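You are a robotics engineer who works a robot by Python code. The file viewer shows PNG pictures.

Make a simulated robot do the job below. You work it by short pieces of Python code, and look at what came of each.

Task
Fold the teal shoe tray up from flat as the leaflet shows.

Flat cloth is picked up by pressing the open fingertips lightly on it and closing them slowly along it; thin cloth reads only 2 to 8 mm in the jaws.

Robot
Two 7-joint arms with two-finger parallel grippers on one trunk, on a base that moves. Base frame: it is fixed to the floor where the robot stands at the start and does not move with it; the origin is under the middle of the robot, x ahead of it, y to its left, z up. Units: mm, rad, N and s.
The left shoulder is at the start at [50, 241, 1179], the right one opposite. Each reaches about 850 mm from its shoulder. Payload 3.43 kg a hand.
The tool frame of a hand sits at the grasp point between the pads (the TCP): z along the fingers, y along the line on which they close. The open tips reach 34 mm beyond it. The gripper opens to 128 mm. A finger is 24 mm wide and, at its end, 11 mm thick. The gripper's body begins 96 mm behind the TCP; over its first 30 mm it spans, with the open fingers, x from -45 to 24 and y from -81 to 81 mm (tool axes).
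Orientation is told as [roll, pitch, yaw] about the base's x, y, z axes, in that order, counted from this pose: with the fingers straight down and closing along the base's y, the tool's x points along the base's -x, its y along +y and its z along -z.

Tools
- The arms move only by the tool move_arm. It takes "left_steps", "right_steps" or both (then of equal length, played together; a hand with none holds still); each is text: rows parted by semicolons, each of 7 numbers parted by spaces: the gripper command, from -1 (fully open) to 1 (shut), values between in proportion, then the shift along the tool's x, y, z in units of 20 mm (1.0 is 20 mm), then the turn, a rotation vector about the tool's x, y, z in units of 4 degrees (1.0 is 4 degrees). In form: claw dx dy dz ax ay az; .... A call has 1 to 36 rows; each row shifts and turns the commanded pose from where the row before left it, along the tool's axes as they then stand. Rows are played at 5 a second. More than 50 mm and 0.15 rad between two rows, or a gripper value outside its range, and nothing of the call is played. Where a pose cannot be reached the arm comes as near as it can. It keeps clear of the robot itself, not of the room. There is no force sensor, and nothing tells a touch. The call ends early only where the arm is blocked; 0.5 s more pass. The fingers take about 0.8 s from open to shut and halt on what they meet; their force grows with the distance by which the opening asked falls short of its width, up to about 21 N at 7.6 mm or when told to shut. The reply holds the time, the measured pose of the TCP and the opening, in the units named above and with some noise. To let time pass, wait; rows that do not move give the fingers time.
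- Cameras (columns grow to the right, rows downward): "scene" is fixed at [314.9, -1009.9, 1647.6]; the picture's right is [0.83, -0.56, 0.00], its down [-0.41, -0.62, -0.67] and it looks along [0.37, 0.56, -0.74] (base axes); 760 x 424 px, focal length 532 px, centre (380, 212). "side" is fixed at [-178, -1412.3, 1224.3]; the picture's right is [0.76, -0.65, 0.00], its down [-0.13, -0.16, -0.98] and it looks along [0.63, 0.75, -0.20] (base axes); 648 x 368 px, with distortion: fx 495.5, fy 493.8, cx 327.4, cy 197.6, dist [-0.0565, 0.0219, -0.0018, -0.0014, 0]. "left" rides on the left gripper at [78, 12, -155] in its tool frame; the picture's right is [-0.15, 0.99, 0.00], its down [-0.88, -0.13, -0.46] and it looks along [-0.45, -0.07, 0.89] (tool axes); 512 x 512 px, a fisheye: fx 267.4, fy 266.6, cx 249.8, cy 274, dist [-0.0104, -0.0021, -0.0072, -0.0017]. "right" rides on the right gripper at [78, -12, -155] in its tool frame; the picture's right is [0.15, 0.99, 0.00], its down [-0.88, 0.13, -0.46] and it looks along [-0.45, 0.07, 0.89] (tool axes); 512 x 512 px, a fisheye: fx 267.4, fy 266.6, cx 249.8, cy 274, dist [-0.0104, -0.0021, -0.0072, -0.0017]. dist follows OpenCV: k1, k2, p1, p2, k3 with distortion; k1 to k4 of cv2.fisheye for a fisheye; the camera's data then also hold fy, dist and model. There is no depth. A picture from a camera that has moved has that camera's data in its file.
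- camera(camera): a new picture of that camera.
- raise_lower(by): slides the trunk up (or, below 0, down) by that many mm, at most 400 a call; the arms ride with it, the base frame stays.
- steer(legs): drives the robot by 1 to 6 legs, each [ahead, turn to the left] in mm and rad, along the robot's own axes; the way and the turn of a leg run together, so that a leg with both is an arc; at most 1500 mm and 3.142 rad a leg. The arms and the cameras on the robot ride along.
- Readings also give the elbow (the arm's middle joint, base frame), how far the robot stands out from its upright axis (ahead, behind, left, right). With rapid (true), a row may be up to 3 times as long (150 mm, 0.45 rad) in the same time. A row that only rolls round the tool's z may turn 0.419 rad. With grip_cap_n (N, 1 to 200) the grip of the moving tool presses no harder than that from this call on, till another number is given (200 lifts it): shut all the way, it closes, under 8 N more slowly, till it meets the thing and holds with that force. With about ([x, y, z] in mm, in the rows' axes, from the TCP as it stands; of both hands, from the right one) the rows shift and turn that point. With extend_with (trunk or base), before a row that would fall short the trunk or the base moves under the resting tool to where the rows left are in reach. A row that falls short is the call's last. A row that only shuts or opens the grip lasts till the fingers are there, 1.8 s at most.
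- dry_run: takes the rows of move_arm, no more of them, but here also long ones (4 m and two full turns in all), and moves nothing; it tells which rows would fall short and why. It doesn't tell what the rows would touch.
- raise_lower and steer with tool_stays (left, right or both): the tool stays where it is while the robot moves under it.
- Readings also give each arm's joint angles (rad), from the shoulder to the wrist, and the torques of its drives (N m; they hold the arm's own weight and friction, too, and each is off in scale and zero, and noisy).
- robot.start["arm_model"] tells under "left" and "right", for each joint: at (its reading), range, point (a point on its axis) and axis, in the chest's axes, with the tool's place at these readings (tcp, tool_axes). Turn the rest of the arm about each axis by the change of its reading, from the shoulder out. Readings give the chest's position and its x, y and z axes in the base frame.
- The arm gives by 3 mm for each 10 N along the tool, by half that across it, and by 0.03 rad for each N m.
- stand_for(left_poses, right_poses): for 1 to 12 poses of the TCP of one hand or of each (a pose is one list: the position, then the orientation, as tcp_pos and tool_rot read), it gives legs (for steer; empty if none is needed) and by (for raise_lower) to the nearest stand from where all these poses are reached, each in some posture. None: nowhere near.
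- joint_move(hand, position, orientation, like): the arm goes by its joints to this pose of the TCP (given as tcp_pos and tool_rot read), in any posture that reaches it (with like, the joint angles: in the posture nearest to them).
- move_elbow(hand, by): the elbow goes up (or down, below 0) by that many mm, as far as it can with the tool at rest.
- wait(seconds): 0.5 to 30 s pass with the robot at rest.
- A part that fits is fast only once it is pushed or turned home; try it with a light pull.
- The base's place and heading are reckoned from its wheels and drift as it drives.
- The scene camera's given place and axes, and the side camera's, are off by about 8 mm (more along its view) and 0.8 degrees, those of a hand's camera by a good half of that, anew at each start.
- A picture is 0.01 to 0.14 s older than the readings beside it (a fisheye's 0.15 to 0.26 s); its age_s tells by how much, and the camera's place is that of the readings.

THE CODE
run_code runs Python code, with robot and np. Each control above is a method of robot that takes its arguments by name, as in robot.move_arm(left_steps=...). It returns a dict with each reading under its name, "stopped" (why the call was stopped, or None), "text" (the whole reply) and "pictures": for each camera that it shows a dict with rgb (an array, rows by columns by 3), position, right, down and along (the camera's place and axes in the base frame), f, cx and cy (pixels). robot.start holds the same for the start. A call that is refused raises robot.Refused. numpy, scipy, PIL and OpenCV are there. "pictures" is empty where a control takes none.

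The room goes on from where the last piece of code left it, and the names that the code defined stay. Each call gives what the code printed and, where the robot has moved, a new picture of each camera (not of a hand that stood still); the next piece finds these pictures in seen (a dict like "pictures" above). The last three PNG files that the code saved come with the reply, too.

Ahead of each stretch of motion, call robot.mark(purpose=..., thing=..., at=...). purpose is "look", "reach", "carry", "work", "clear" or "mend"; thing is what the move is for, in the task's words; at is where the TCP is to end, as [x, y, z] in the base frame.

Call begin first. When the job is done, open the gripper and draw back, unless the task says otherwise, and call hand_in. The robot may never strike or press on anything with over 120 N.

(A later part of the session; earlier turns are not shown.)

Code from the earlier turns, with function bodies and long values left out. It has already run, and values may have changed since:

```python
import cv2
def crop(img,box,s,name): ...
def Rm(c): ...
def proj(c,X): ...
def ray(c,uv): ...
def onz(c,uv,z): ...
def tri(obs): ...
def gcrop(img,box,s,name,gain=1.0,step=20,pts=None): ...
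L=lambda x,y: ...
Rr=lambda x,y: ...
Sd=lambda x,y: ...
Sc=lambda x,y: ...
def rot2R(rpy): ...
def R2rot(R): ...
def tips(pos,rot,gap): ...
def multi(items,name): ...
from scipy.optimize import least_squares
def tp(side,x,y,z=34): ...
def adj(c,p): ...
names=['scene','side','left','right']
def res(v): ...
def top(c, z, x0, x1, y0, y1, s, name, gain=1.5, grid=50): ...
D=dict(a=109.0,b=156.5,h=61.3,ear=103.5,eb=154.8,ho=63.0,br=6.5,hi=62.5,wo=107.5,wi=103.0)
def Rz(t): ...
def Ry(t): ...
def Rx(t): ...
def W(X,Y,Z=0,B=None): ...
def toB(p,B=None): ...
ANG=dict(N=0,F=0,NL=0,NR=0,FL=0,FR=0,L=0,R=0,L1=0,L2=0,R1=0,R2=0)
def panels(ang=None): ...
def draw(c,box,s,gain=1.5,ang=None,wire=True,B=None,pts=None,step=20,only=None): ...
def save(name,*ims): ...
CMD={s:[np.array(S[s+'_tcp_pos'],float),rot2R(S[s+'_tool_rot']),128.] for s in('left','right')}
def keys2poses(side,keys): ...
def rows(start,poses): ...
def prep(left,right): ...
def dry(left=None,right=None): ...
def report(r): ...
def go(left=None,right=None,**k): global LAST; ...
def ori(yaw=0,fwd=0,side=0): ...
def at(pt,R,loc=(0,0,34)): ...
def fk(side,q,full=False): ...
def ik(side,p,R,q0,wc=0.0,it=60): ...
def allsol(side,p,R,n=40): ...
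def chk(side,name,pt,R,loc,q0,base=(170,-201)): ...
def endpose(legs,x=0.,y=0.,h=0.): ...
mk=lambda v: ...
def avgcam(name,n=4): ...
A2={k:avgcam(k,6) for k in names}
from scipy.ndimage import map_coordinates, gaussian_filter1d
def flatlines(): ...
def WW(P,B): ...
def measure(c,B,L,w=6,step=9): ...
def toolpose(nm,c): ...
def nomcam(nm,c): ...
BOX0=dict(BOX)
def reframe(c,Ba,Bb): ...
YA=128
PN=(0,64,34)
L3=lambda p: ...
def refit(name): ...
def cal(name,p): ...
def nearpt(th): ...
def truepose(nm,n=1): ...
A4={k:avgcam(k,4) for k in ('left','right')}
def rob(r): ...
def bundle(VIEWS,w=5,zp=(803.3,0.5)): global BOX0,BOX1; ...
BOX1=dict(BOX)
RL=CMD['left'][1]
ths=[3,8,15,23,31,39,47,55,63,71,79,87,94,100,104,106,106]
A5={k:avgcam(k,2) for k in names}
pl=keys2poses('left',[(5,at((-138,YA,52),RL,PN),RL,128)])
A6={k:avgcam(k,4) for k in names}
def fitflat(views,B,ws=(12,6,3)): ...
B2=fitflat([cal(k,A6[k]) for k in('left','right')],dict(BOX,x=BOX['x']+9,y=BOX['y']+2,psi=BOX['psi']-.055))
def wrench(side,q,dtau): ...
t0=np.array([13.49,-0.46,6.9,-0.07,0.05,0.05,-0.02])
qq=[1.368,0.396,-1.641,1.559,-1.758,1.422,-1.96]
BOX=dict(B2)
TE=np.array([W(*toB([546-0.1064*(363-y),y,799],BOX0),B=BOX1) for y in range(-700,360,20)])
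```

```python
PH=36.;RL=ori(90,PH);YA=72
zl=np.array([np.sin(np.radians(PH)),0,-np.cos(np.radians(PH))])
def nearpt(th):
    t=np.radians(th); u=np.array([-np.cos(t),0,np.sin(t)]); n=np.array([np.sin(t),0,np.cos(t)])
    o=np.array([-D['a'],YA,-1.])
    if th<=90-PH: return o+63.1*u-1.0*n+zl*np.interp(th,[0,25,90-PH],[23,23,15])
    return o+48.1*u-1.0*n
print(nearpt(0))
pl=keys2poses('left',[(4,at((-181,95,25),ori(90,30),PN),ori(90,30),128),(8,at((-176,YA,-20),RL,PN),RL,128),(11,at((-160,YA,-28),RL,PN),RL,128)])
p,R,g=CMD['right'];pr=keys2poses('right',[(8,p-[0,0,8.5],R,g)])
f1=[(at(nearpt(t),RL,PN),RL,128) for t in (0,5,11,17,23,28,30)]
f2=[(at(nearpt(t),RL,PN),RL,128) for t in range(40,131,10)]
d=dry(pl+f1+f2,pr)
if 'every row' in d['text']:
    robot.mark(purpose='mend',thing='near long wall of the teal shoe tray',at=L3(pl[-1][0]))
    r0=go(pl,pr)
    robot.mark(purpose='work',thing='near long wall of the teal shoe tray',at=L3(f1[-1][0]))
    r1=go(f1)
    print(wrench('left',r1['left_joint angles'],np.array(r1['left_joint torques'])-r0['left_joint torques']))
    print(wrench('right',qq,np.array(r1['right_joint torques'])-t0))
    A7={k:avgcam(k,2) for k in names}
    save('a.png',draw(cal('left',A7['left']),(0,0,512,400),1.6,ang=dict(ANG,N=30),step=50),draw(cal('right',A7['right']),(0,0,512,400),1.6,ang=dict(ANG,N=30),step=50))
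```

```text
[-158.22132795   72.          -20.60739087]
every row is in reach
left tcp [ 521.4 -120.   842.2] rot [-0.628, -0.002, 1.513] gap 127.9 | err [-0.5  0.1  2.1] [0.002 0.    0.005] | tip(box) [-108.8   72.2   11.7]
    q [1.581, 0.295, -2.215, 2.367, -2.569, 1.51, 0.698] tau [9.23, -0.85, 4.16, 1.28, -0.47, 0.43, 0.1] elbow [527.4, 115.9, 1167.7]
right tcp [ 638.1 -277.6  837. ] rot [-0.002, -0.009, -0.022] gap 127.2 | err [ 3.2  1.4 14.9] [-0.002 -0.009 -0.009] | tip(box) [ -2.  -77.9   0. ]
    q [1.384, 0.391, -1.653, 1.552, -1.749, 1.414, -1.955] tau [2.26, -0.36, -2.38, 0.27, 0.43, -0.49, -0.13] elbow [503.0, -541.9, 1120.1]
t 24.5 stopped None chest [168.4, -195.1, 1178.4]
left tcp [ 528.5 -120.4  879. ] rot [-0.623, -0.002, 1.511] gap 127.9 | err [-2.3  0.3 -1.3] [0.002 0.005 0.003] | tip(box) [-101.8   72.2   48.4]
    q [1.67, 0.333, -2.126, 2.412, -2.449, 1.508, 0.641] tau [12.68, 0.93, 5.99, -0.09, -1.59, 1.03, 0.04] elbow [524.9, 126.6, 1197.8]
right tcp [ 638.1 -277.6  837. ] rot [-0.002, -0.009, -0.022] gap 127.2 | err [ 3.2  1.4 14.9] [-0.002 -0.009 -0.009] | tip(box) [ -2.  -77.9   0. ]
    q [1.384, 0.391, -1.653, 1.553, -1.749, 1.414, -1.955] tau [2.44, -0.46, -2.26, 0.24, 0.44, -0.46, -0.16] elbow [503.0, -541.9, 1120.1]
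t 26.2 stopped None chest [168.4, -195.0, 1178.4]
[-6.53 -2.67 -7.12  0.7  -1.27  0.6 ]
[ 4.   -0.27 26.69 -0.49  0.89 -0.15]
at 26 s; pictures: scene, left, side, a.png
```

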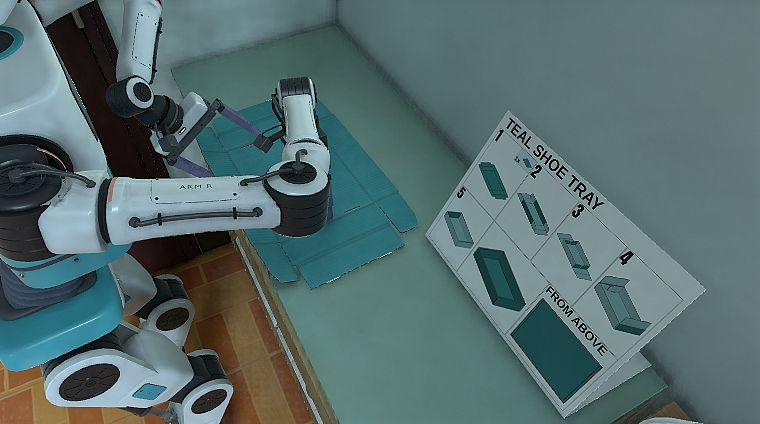

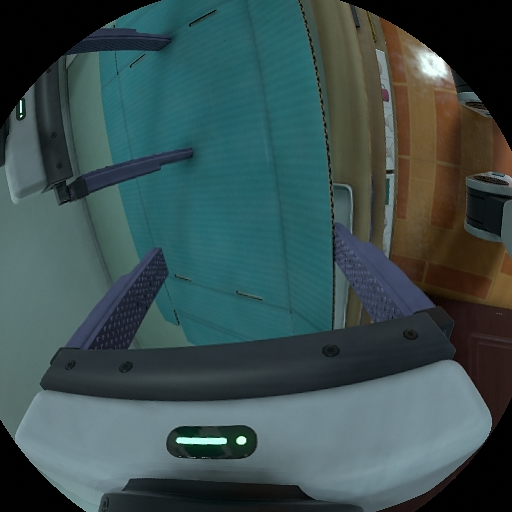

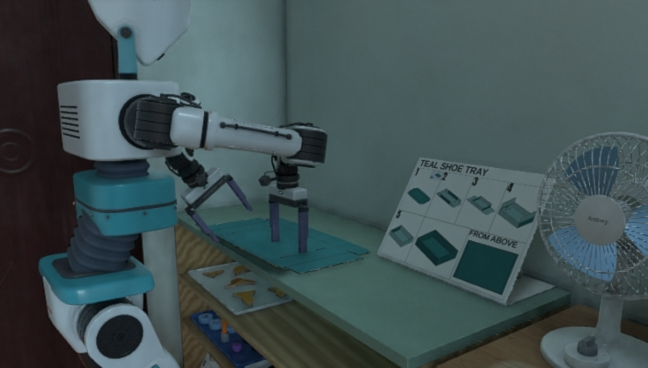

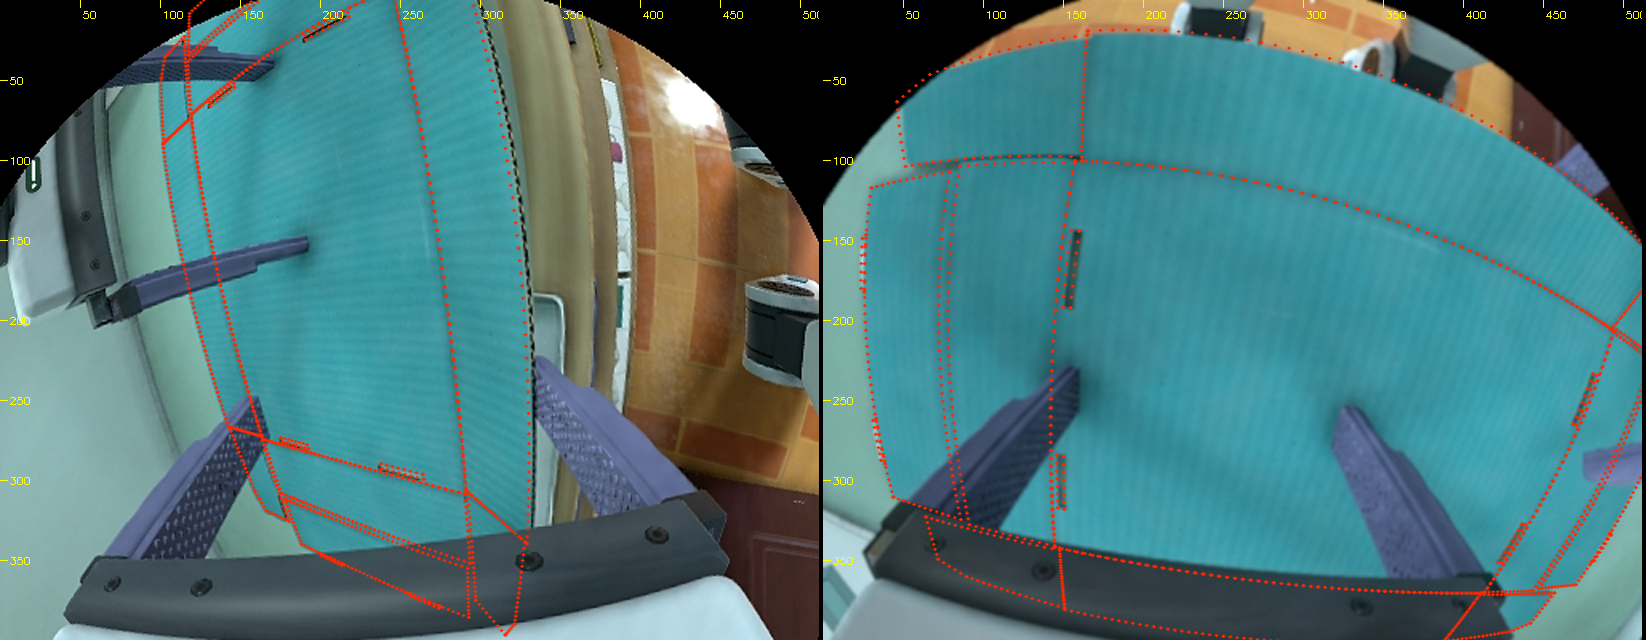

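```python
for a_ in (20,):
    save('a.png',draw(cal('left',A7['left']),(270,100,380,340),5,ang=dict(ANG,N=a_)),draw(cal('left',A7['left']),(290,160,370,280),10,wire=False),)
    save('b.png',draw(cal('side',A7['side']),(180,200,320,290),8,1.8,ang=dict(ANG,N=a_),only=['N','NL','NR']))
    save('c.png',draw(cal('right',A7['right']),(20,0,330,140),4,ang=dict(ANG,N=a_)))
def force(side,q,dtau,loc):
    P_,RR,pts,axs=fk(side,q,True);c=P_+RR@np.array(loc,float);J=np.cross(axs,c-pts)/1000
    Wt=np.array([1,1,1,1,4,4,6.]);F=np.linalg.lstsq(J*Wt[:,None],-Wt*np.array(dtau),rcond=None)[0]
    return F.round(1),(RR.T@F).round(1),(np.array(dtau)+J@F).round(2)
print(force('left',r1['left_joint angles'],np.array(r1['left_joint torques'])-r0['left_joint torques'],(0,64,24)))
```

```text
(array([-3.4,  0.4, -5.5]), array([-0.3,  6. ,  2.5]), array([ 0.75,  1.26,  0.01, -0.22,  0.04, -0.18, -0.08]))
at 26 s; pictures: a.png, b.png, c.png
```

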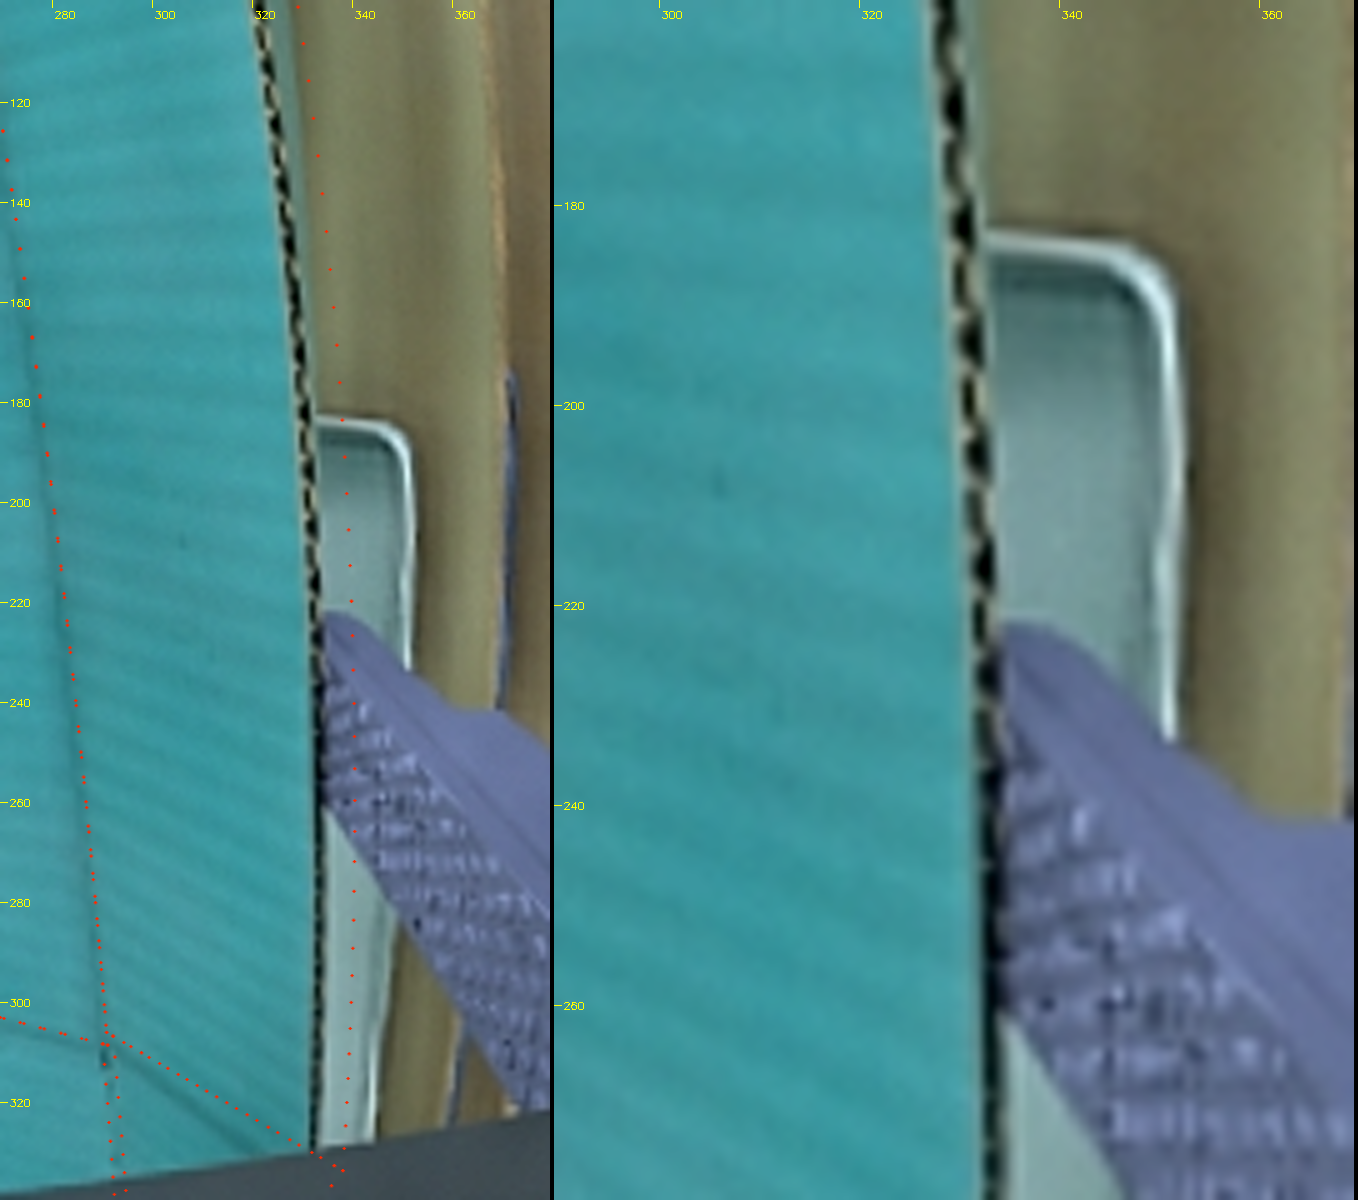

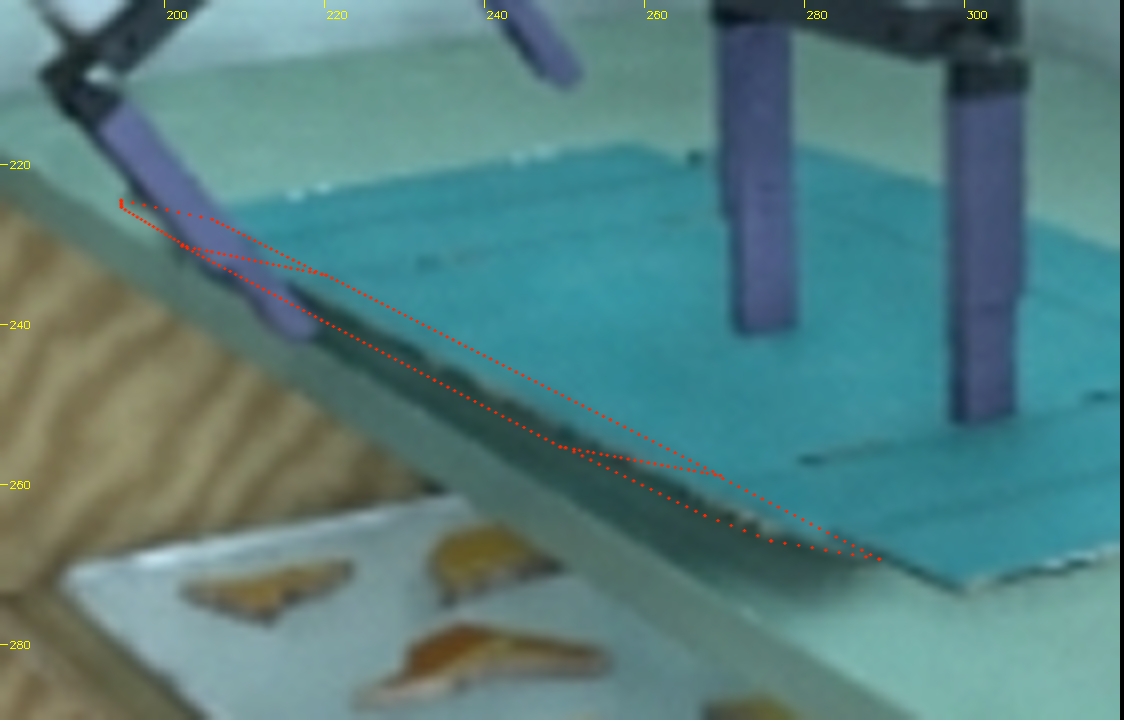

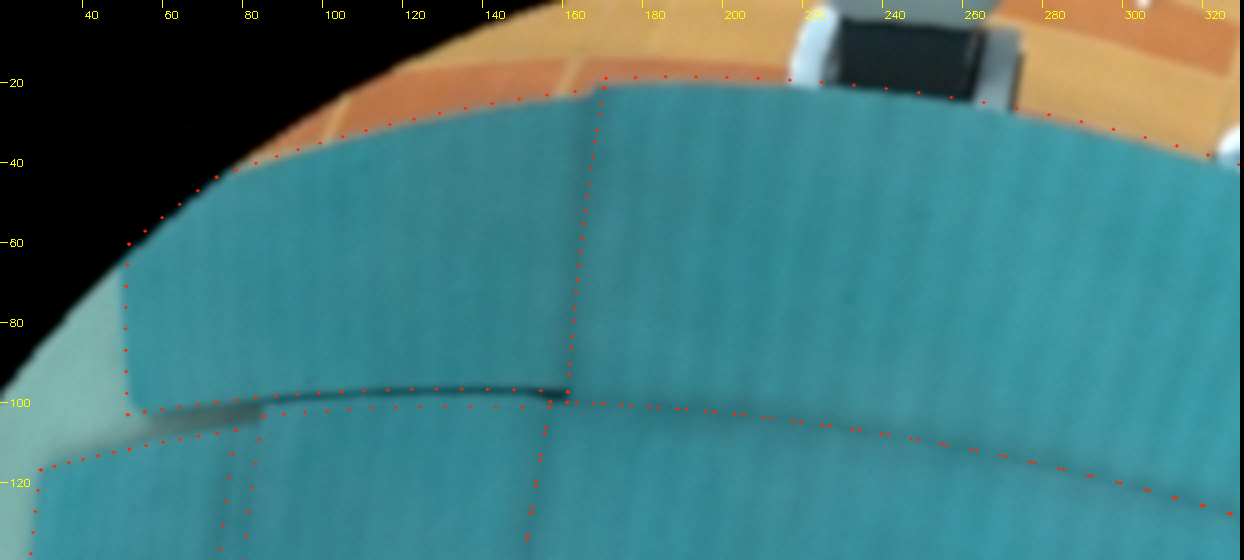

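```python
def nearpt(th):
    t=np.radians(th); u=np.array([-np.cos(t),0,np.sin(t)]); n=np.array([np.sin(t),0,np.cos(t)])
    o=np.array([-D['a'],YA,-1.5])
    if th<=90-PH: return o+63.1*u-0.5*n+zl*np.interp(th,[0,25,90-PH],[23,23,13])
    return o+np.interp(th,[54,80],[50.1,53])*u-np.interp(th,[54,80],[.5,1.5])*n
f2=[(at(nearpt(t),RL,PN),RL,128) for t in (34,41,49,57,65,73,81,89,97,104,110,114,116)]
robot.mark(purpose='work',thing='near long wall of the teal shoe tray',at=L3(f2[-1][0]))
r2=go(f2)
A8={k:avgcam(k,2) for k in names}
print(force('left',r2['left_joint angles'],np.array(r2['left_joint torques'])-[10.3,-0.6,5.1,-0.2,-0.6,0.2,0.05],(0,64,34)))
save('a.png',draw(cal('left',A8['left']),(0,0,512,400),1.6,ang=dict(ANG,N=115),step=50),draw(cal('right',A8['right']),(0,0,512,400),1.6,ang=dict(ANG,N=115),step=50))
save('b.png',draw(cal('side',A8['side']),(180,180,380,290),7,1.8,ang=dict(ANG,N=115),only=['N','NL','NR']))
```

```text
left tcp [ 591.4 -124.   917.2] rot [-0.617, -0.002, 1.507] gap 127.9 | err [-3.6  0.7  2.3] [ 0.003  0.011 -0.001] | tip(box) [-39.   72.5  86.5]
    q [1.782, 0.428, -2.042, 2.276, -2.288, 1.349, 0.405] tau [11.53, 0.6, 5.47, -2.39, -1.7, 0.23, 0.14] elbow [510.6, 150.5, 1231.1]
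right tcp [ 638.4 -277.3  837. ] rot [0.001, -0.01, -0.025] gap 127.2 | err [ 3.5  1.7 14.9] [ 0.001 -0.01  -0.012] | tip(box) [ -1.7 -77.5   0. ]
    q [1.381, 0.389, -1.655, 1.55, -1.752, 1.41, -1.951] tau [2.41, -0.39, -2.9, 0.29, 0.59, 0.15, -0.18] elbow [505.1, -538.5, 1120.7]
t 29.1 stopped None chest [167.8, -194.3, 1179.0]
(array([-5.3,  1.6,  2.4]), array([-1.4,  3. , -5.1]), array([ 0.3 ,  0.86, -0.08, -0.16,  0.04, -0.08,  0.  ]))
at 29 s; pictures: scene, left, side, a.png, b.png
```

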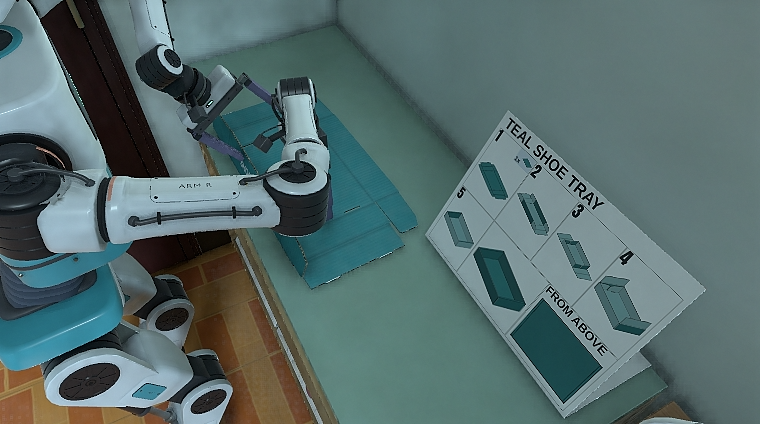

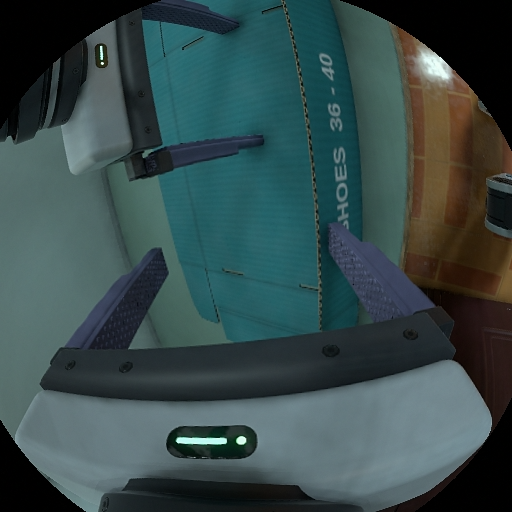

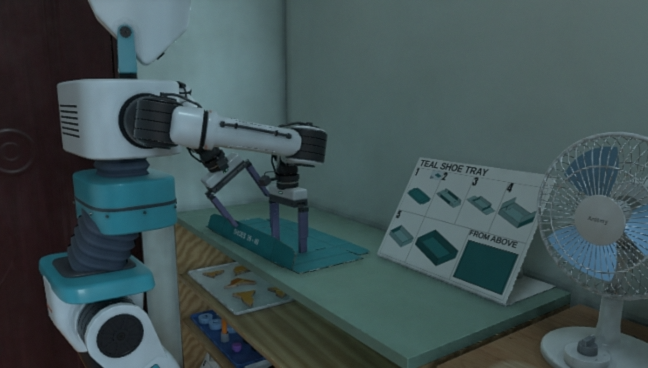

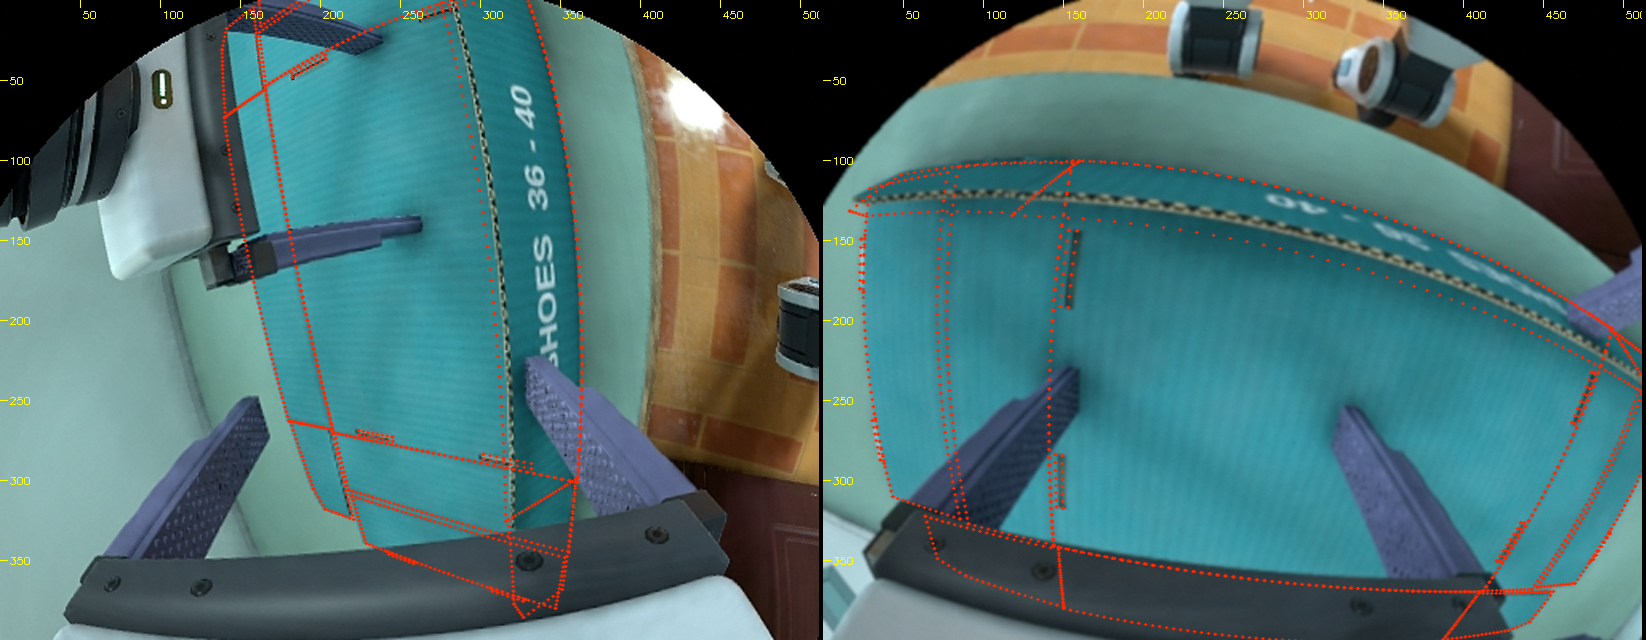

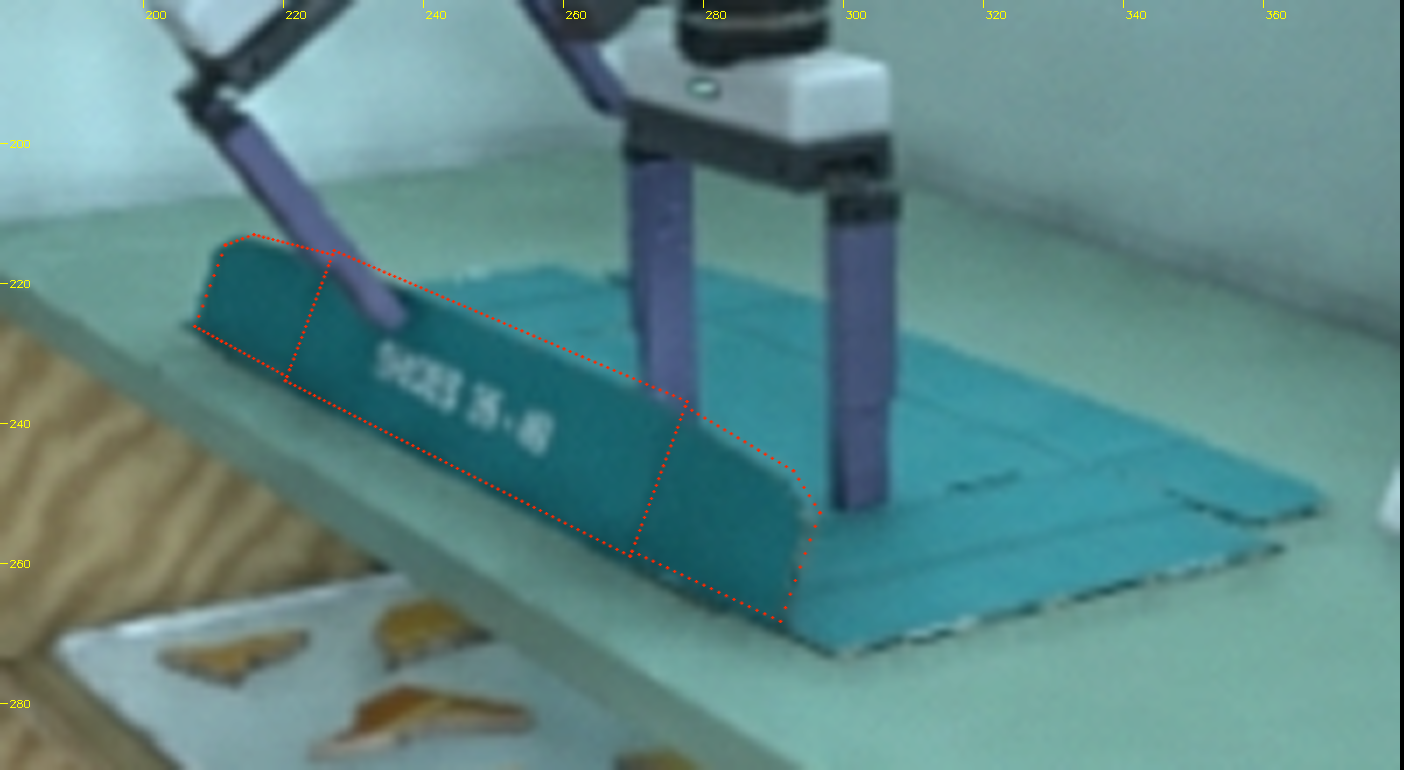

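```python
f3=[(at(nearpt(t),RL,PN),RL,128) for t in (110,100,90,81,76)]
robot.mark(purpose='clear',thing='near long wall of the teal shoe tray',at=L3(f3[-1][0]))
r3=go(f3)
A9={k:avgcam(k,2) for k in names}
def brown(c):
    im=c['rgb'].astype(np.float32);return (im[...,0]+4)/(im[...,2]+8)
def scan(c,fn,vals,n=40):
    """score a line (function of a parameter) by the share of red: cut edges are brown"""
    I=cv2.GaussianBlur(brown(c),(0,0),1.0);out=[]
    for x in vals:
        p,q=fn(x);u=proj(c,WW(p+(q-p)*np.linspace(0,1,n)[:,None],BOX));out.append(np.median(map_coordinates(I,[u[:,1],u[:,0]],order=1)))
    out=np.array(out);hp=out-np.maximum(np.roll(out,10),np.roll(out,-10));hp[:10]=hp[-10:]=-9;i=np.argmax(hp);return vals[i],round(float(hp[i]),2)
def wallline(sx,y0,y1):
    def fn(t):
        t=np.radians(t);X=sx*(D['a']+D['h']*np.cos(t));Z=-1.5+D['h']*np.sin(t);return np.array([X,y0,Z]),np.array([X,y1,Z])
    return fn
for nm,AA in(('30',A7),('116',A8),('rest',A9)):
    vals=np.arange(5,50,.5) if nm=='30' else np.arange(55,135,.5)
    print(nm,scan(cal('left',AA['left']),wallline(-1,-60,40),vals),scan(cal('right',AA['right']),wallline(-1,-140,20),vals))
print(force('left',r3['left_joint angles'],np.array(r3['left_joint torques'])-[10.3,-0.6,5.1,-0.2,-0.6,0.2,0.05],(0,64,34)))
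save('a.png',draw(cal('left',A9['left']),(0,0,512,400),1.6,ang=dict(ANG,N=90),step=50),draw(cal('right',A9['right']),(0,0,512,400),1.6,ang=dict(ANG,N=90),step=50))
```

```text
left tcp [ 556.9 -122.1  917.9] rot [-0.625, 0.0, 1.508] gap 127.9 | err [-2.3  0.4  0.6] [0.    0.003 0.   ] | tip(box) [-73.3  72.2  87.3]
    q [1.785, 0.394, -2.042, 2.386, -2.304, 1.436, 0.522] tau [9.91, -0.37, 4.71, -0.85, -0.97, 0.41, 0.12] elbow [516.5, 142.7, 1230.6]
right tcp [ 638.4 -277.3  837. ] rot [0.001, -0.01, -0.025] gap 127.2 | err [ 3.5  1.7 14.9] [ 0.001 -0.01  -0.012] | tip(box) [ -1.7 -77.5   0. ]
    q [1.386, 0.391, -1.651, 1.553, -1.749, 1.414, -1.95] tau [1.77, 0.3, -2.71, 0.34, 0.55, 0.02, -0.22] elbow [503.0, -541.0, 1119.6]
t 30.3 stopped None chest [166.6, -193.3, 1177.2]
30 (np.float64(19.0), -0.0) (np.float64(26.5), 0.17)
116 (np.float64(110.0), 0.47) (np.float64(109.0), 0.7)
rest (np.float64(76.0), 0.49) (np.float64(64.0), 0.34)
(array([-2.6,  0.3,  2.9]), array([-0.2,  0.4, -3.9]), array([-0.36, -0.02,  0.03,  0.35, -0.04,  0.06,  0.06]))
at 30 s; pictures: scene, left, side, a.png
```

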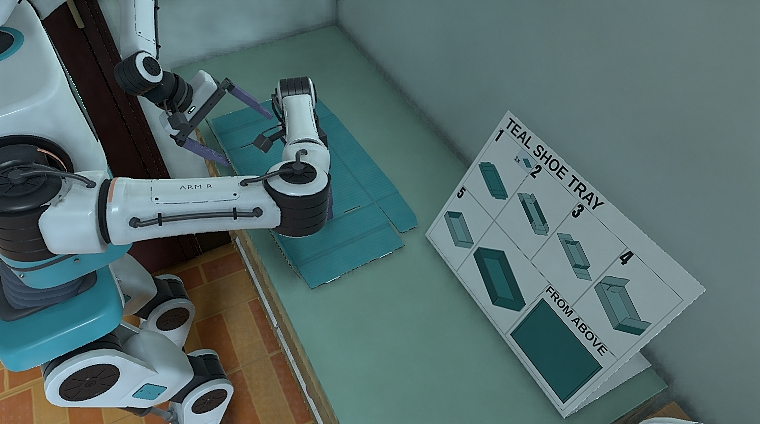

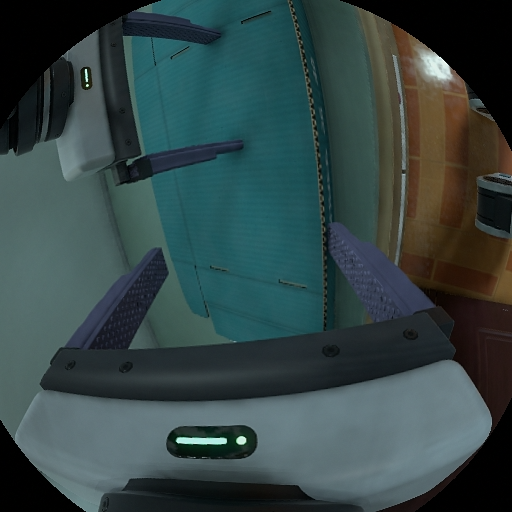

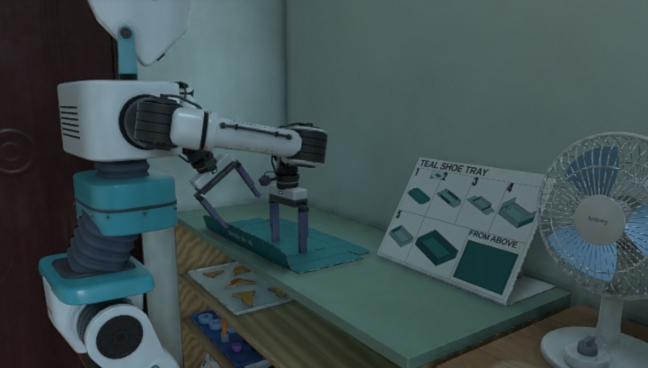

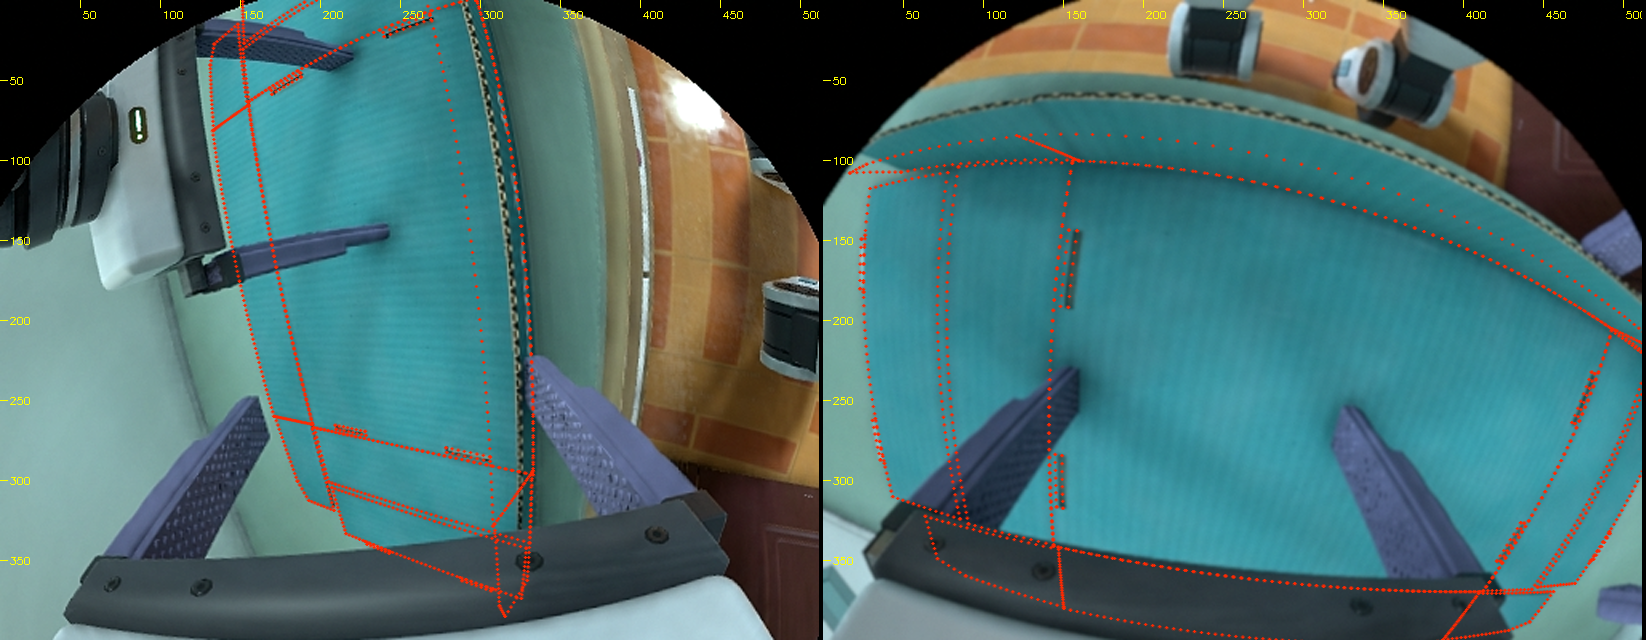

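```python
f4=[(at(nearpt(t),RL,PN),RL,128) for t in (84,96,108,119,128,135,140,141)]
robot.mark(purpose='work',thing='near long wall of the teal shoe tray',at=L3(f4[-1][0]))
r4=go(f4)
A10={k:avgcam(k,1) for k in ('left','right')}
print(force('left',r4['left_joint angles'],np.array(r4['left_joint torques'])-[10.3,-0.6,5.1,-0.2,-0.6,0.2,0.05],(0,64,34)))
f5=[(at(nearpt(t),RL,PN),RL,128) for t in (134,122,110,98,86,77,73)]
robot.mark(purpose='clear',thing='near long wall of the teal shoe tray',at=L3(f5[-1][0]))
r5=go(f5)
A11={k:avgcam(k,2) for k in names}
for nm,AA,vals in(('over',A10,np.arange(100,160,.5)),('rest',A11,np.arange(62,115,.5))):
    print(nm,scan(cal('left',AA['left']),wallline(-1,-60,40),vals),scan(cal('right',AA['right']),wallline(-1,-140,20),vals))
save('a.png',draw(cal('left',A11['left']),(0,0,512,400),1.6,ang=dict(ANG,N=90),step=50),draw(cal('right',A11['right']),(0,0,512,400),1.6,ang=dict(ANG,N=90),step=50))
```

```text
left tcp [ 611.  -127.1  904.5] rot [-0.621, 0.003, 1.51] gap 127.6 | err [-2.3 -1.2  3.4] [-0.003  0.007  0.002] | tip(box) [-19.1  70.6  73.8]
    q [1.759, 0.426, -2.056, 2.206, -2.311, 1.304, 0.374] tau [9.39, 0.79, 3.25, -1.54, -0.7, 0.22, -0.03] elbow [514.2, 154.3, 1221.1]
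right tcp [ 638.4 -277.3  837. ] rot [0.001, -0.01, -0.025] gap 127.2 | err [ 3.5  1.7 14.9] [ 0.001 -0.01  -0.012] | tip(box) [ -1.7 -77.5   0. ]
    q [1.384, 0.389, -1.653, 1.553, -1.751, 1.414, -1.951] tau [1.97, 0.49, -2.71, 0.52, 0.68, 0.18, -0.23] elbow [501.3, -542.7, 1120.8]
t 32.2 stopped None chest [166.2, -193.4, 1177.3]
(array([-3.4, -0.2,  6.8]), array([ 0.4, -1.1, -7.5]), array([ 0.36,  0.99, -0.17, -0.08,  0.02, -0.13, -0.06]))
left tcp [ 554.7 -123.2  917.2] rot [-0.63, 0.002, 1.51] gap 128.0 | err [-2.1 -0.9  1. ] [-0.002 -0.002  0.002] | tip(box) [-75.3  71.   86.7]
    q [1.766, 0.398, -2.046, 2.389, -2.327, 1.447, 0.527] tau [9.76, -0.34, 4.38, 0.17, -0.64, 0.39, 0.09] elbow [516.4, 145.0, 1227.5]
right tcp [ 638.4 -277.3  837. ] rot [0.001, -0.008, -0.025] gap 127.2 | err [ 3.5  1.7 14.9] [ 0.001 -0.008 -0.012] | tip(box) [ -1.8 -77.5   0. ]
    q [1.381, 0.389, -1.655, 1.55, -1.752, 1.41, -1.951] tau [2.26, 0.13, -2.92, 0.33, 0.46, 0.07, -0.23] elbow [503.2, -542.7, 1121.5]
t 34.1 stopped None chest [167.9, -195.2, 1180.0]
over (np.float64(135.5), 0.14) (np.float64(135.5), 0.37)
rest (np.float64(72.5), 0.47) (np.float64(101.0), 0.01)
at 34 s; pictures: scene, side, a.png
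```

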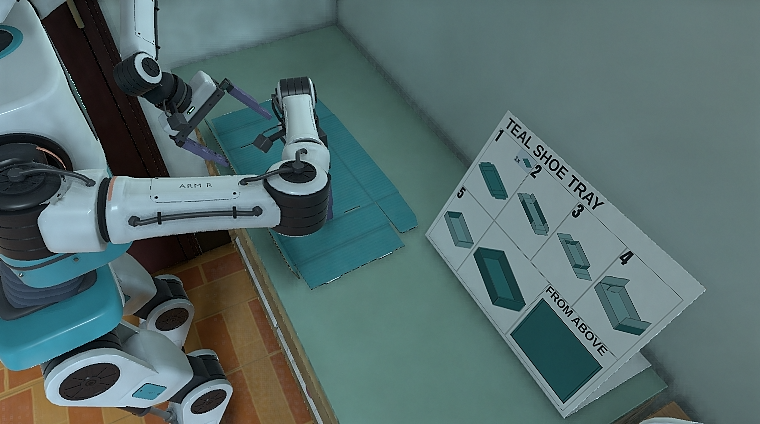

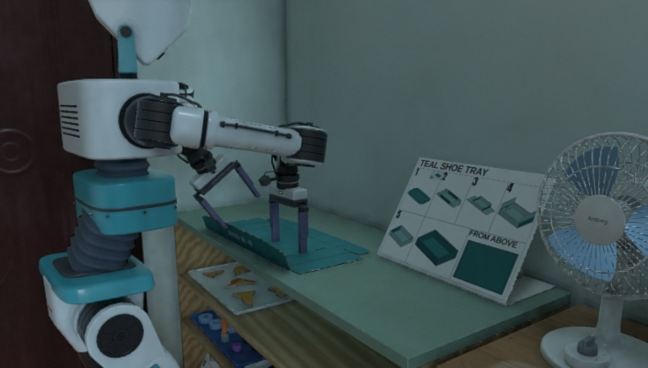

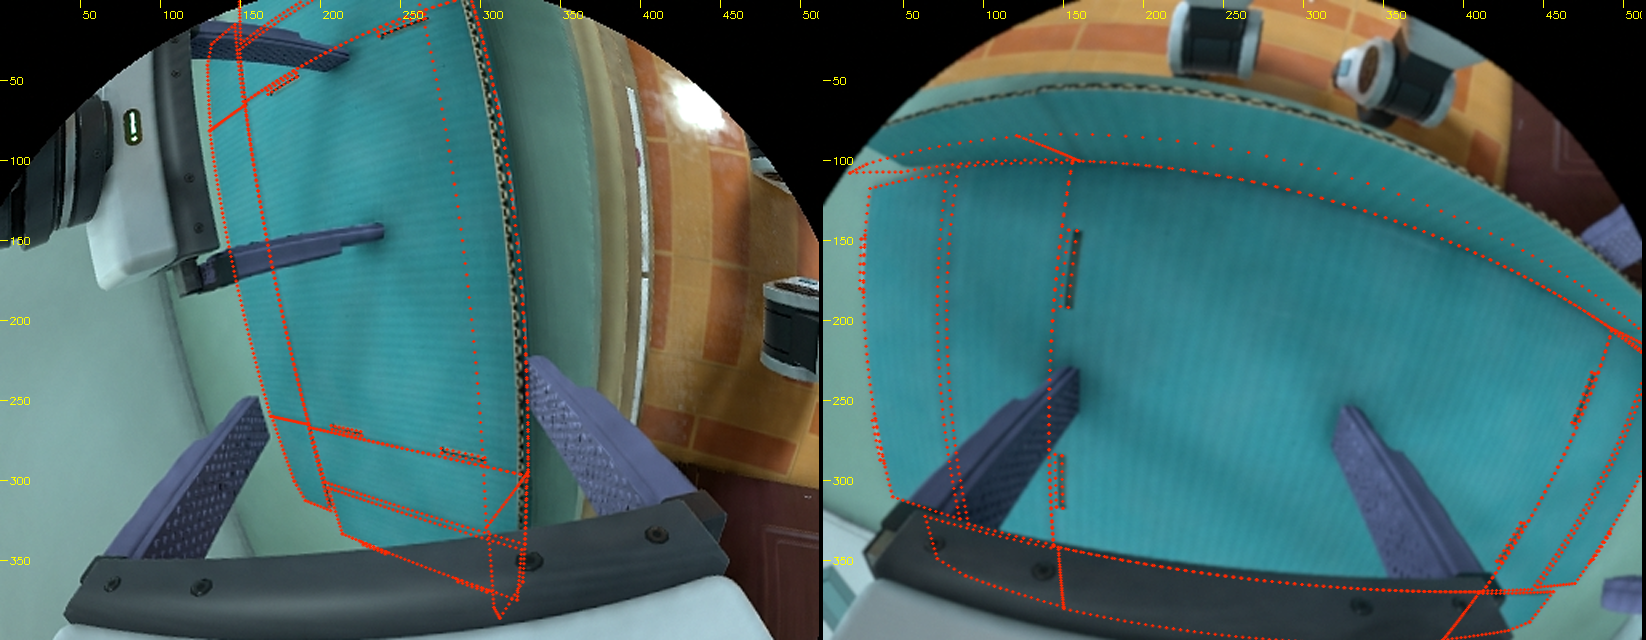

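```python
def nearpose(t): return (at(nearpt(t),RL,(0,np.interp(t,[130,152],[64,73]),34)),RL,128)
b0=np.array([10.0,-0.4,4.6,0,-0.6,0.3,0.05])
f6=[nearpose(t) for t in (82,96,110,124,137,148,156,160)]
robot.mark(purpose='work',thing='near long wall of the teal shoe tray',at=L3(nearpose(176)[0]))
r6=go(f6);F6=force('left',r6['left_joint angles'],np.array(r6['left_joint torques'])-b0,(0,73,34));print(F6)
cc={k:avgcam(k,1) for k in ('left','right')}
vals=np.arange(120,185,.5);print(scan(cal('left',cc['left']),wallline(-1,-60,40),vals),scan(cal('right',cc['right']),wallline(-1,-140,20),vals))
if np.linalg.norm(F6[0])<13:
    r7=go([nearpose(t) for t in (166,172,176)]);print(force('left',r7['left_joint angles'],np.array(r7['left_joint torques'])-b0,(0,73,34)))
    cc={k:avgcam(k,1) for k in ('left','right')}
    print(scan(cal('left',cc['left']),wallline(-1,-60,40),vals),scan(cal('right',cc['right']),wallline(-1,-140,20),vals))
save('a.png',draw(cal('left',cc['left']),(0,0,512,400),1.6,ang=dict(ANG,N=170),step=50),draw(cal('right',cc['right']),(0,0,512,400),1.6,ang=dict(ANG,N=170),step=50))
```

```text
left tcp [ 623.  -127.5  898.3] rot [-0.593, -0.002, 1.504] gap 128.0 | err [-6.6 -0.6  6.8] [ 0.004  0.035 -0.004] | tip(box) [-7.9 71.  67.1]
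    q [1.752, 0.426, -2.066, 2.142, -2.285, 1.248, 0.316] tau [9.37, -0.34, 3.09, -4.0, -1.87, -0.05, 0.25] elbow [512.9, 155.6, 1221.0]
right tcp [ 638.2 -276.4  837.2] rot [0.0, -0.012, -0.028] gap 127.2 | err [ 3.3  2.6 15.1] [-0.    -0.012 -0.015] | tip(box) [ -1.9 -76.6   0.2]
    q [1.379, 0.389, -1.655, 1.548, -1.756, 1.408, -1.95] tau [2.29, -0.67, -2.9, 1.05, 1.1, 0.39, -0.32] elbow [503.2, -542.7, 1121.5]
t 36.1 stopped None chest [167.8, -193.2, 1179.7]
(array([-9.1,  3.2, 12.1]), array([ -2.8,   0.9, -15.2]), array([ 0.57, -0.09, -0.21, -0.76,  0.1 , -0.06, -0.  ]))
(np.float64(158.5), 0.01) (np.float64(151.0), 0.1)
at 37 s; pictures: scene, left, side, a.png
```

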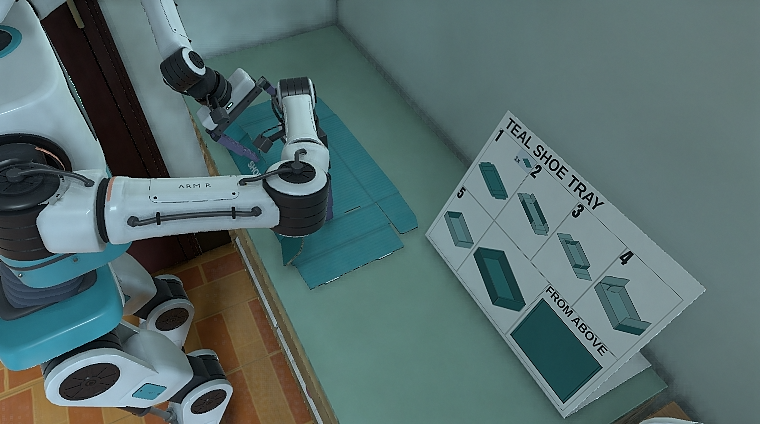

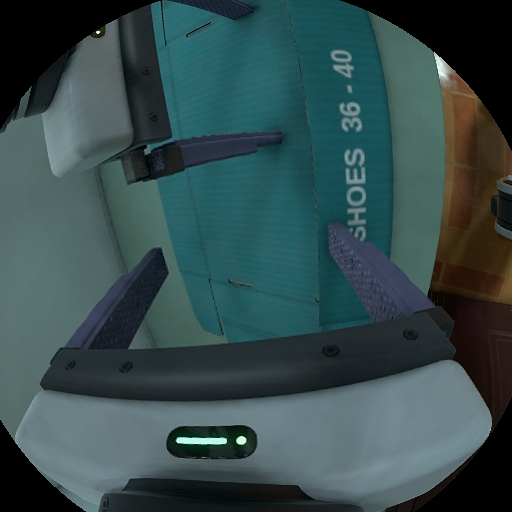

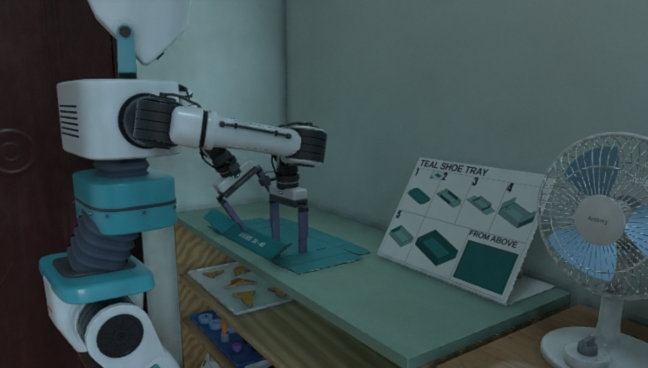

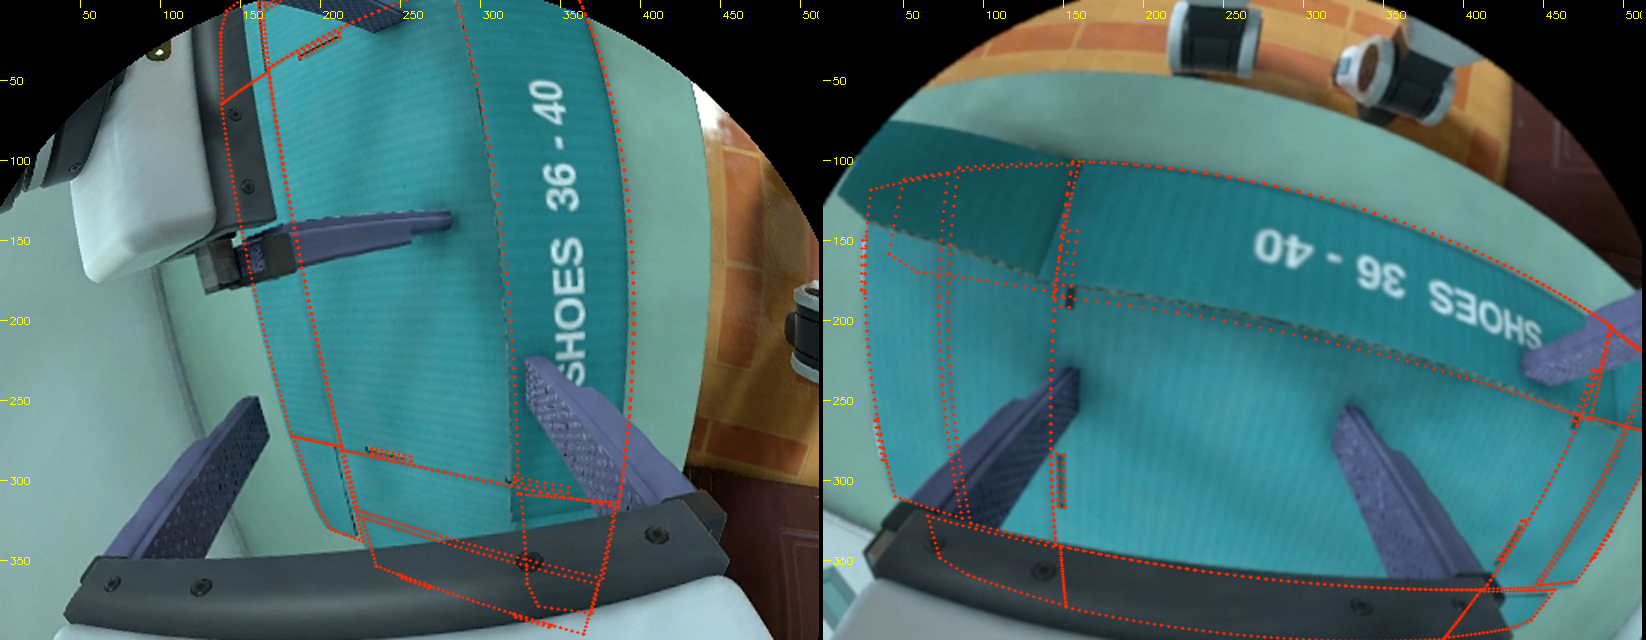

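```python
save('b.png',draw(cal('side',seen['side']),(180,180,380,290),7,1.8,ang=dict(ANG,N=147),only=['N','NL','NR']))
rw=robot.wait(seconds=4);report(rw)
f7=[nearpose(t) for t in (154,144,132,120,108,96,86,77,71,68)]
robot.mark(purpose='clear',thing='near long wall of the teal shoe tray',at=L3(f7[-1][0]))
r8=go(f7)
A12={k:avgcam(k,2) for k in names}
vals=np.arange(60,115,.5)
print(scan(cal('left',A12['left']),wallline(-1,-60,40),vals),scan(cal('right',A12['right']),wallline(-1,-140,20),vals))
save('a.png',draw(cal('left',A12['left']),(0,0,512,400),1.6,ang=dict(ANG,N=90),step=50),draw(cal('right',A12['right']),(0,0,512,400),1.6,ang=dict(ANG,N=90),step=50))
```

```text
left tcp [ 625.1 -126.5  896.4] rot [-0.598, -0.001, 1.503] gap 128.0 | err [-4.5  0.4  4.9] [ 0.003  0.03  -0.005] | tip(box) [-5.7 72.1 65.3]
    q [1.747, 0.422, -2.07, 2.138, -2.293, 1.248, 0.319] tau [11.02, 0.25, 4.43, -3.76, -2.03, 0.11, 0.23] elbow [513.4, 150.3, 1218.8]
right tcp [ 638.2 -276.4  837.2] rot [0.0, -0.012, -0.028] gap 127.2 | err [ 3.3  2.6 15.1] [-0.    -0.012 -0.015] | tip(box) [ -1.9 -76.6   0.2]
    q [1.381, 0.389, -1.655, 1.548, -1.754, 1.408, -1.95] tau [1.96, -0.26, -2.72, 1.24, 1.01, 0.25, -0.31] elbow [503.2, -542.7, 1121.5]
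t 40.7 stopped None chest [168.1, -193.2, 1179.7]
left tcp [ 552.2 -121.8  914.9] rot [-0.632, 0.003, 1.512] gap 128.0 | err [-0.7  0.3  0.8] [-0.003 -0.003  0.004] | tip(box) [-77.8  72.2  84.5]
    q [1.77, 0.393, -2.049, 2.402, -2.327, 1.454, 0.541] tau [10.11, -0.6, 4.9, -0.08, -0.4, 0.29, 0.0] elbow [514.7, 144.4, 1222.2]
right tcp [ 638.3 -276.4  837.2] rot [0.0, -0.01, -0.028] gap 127.2 | err [ 3.4  2.6 15.1] [-0.    -0.01  -0.015] | tip(box) [ -1.9 -76.6   0.2]
    q [1.386, 0.391, -1.651, 1.553, -1.751, 1.414, -1.948] tau [2.0, -0.08, -2.88, 0.65, 0.74, 0.02, -0.32] elbow [505.2, -541.2, 1119.3]
t 43.1 stopped None chest [169.0, -194.4, 1176.4]
(np.float64(85.0), 0.55) (np.float64(86.5), 0.25)
at 43 s; pictures: scene, left, side, b.png, a.png
```

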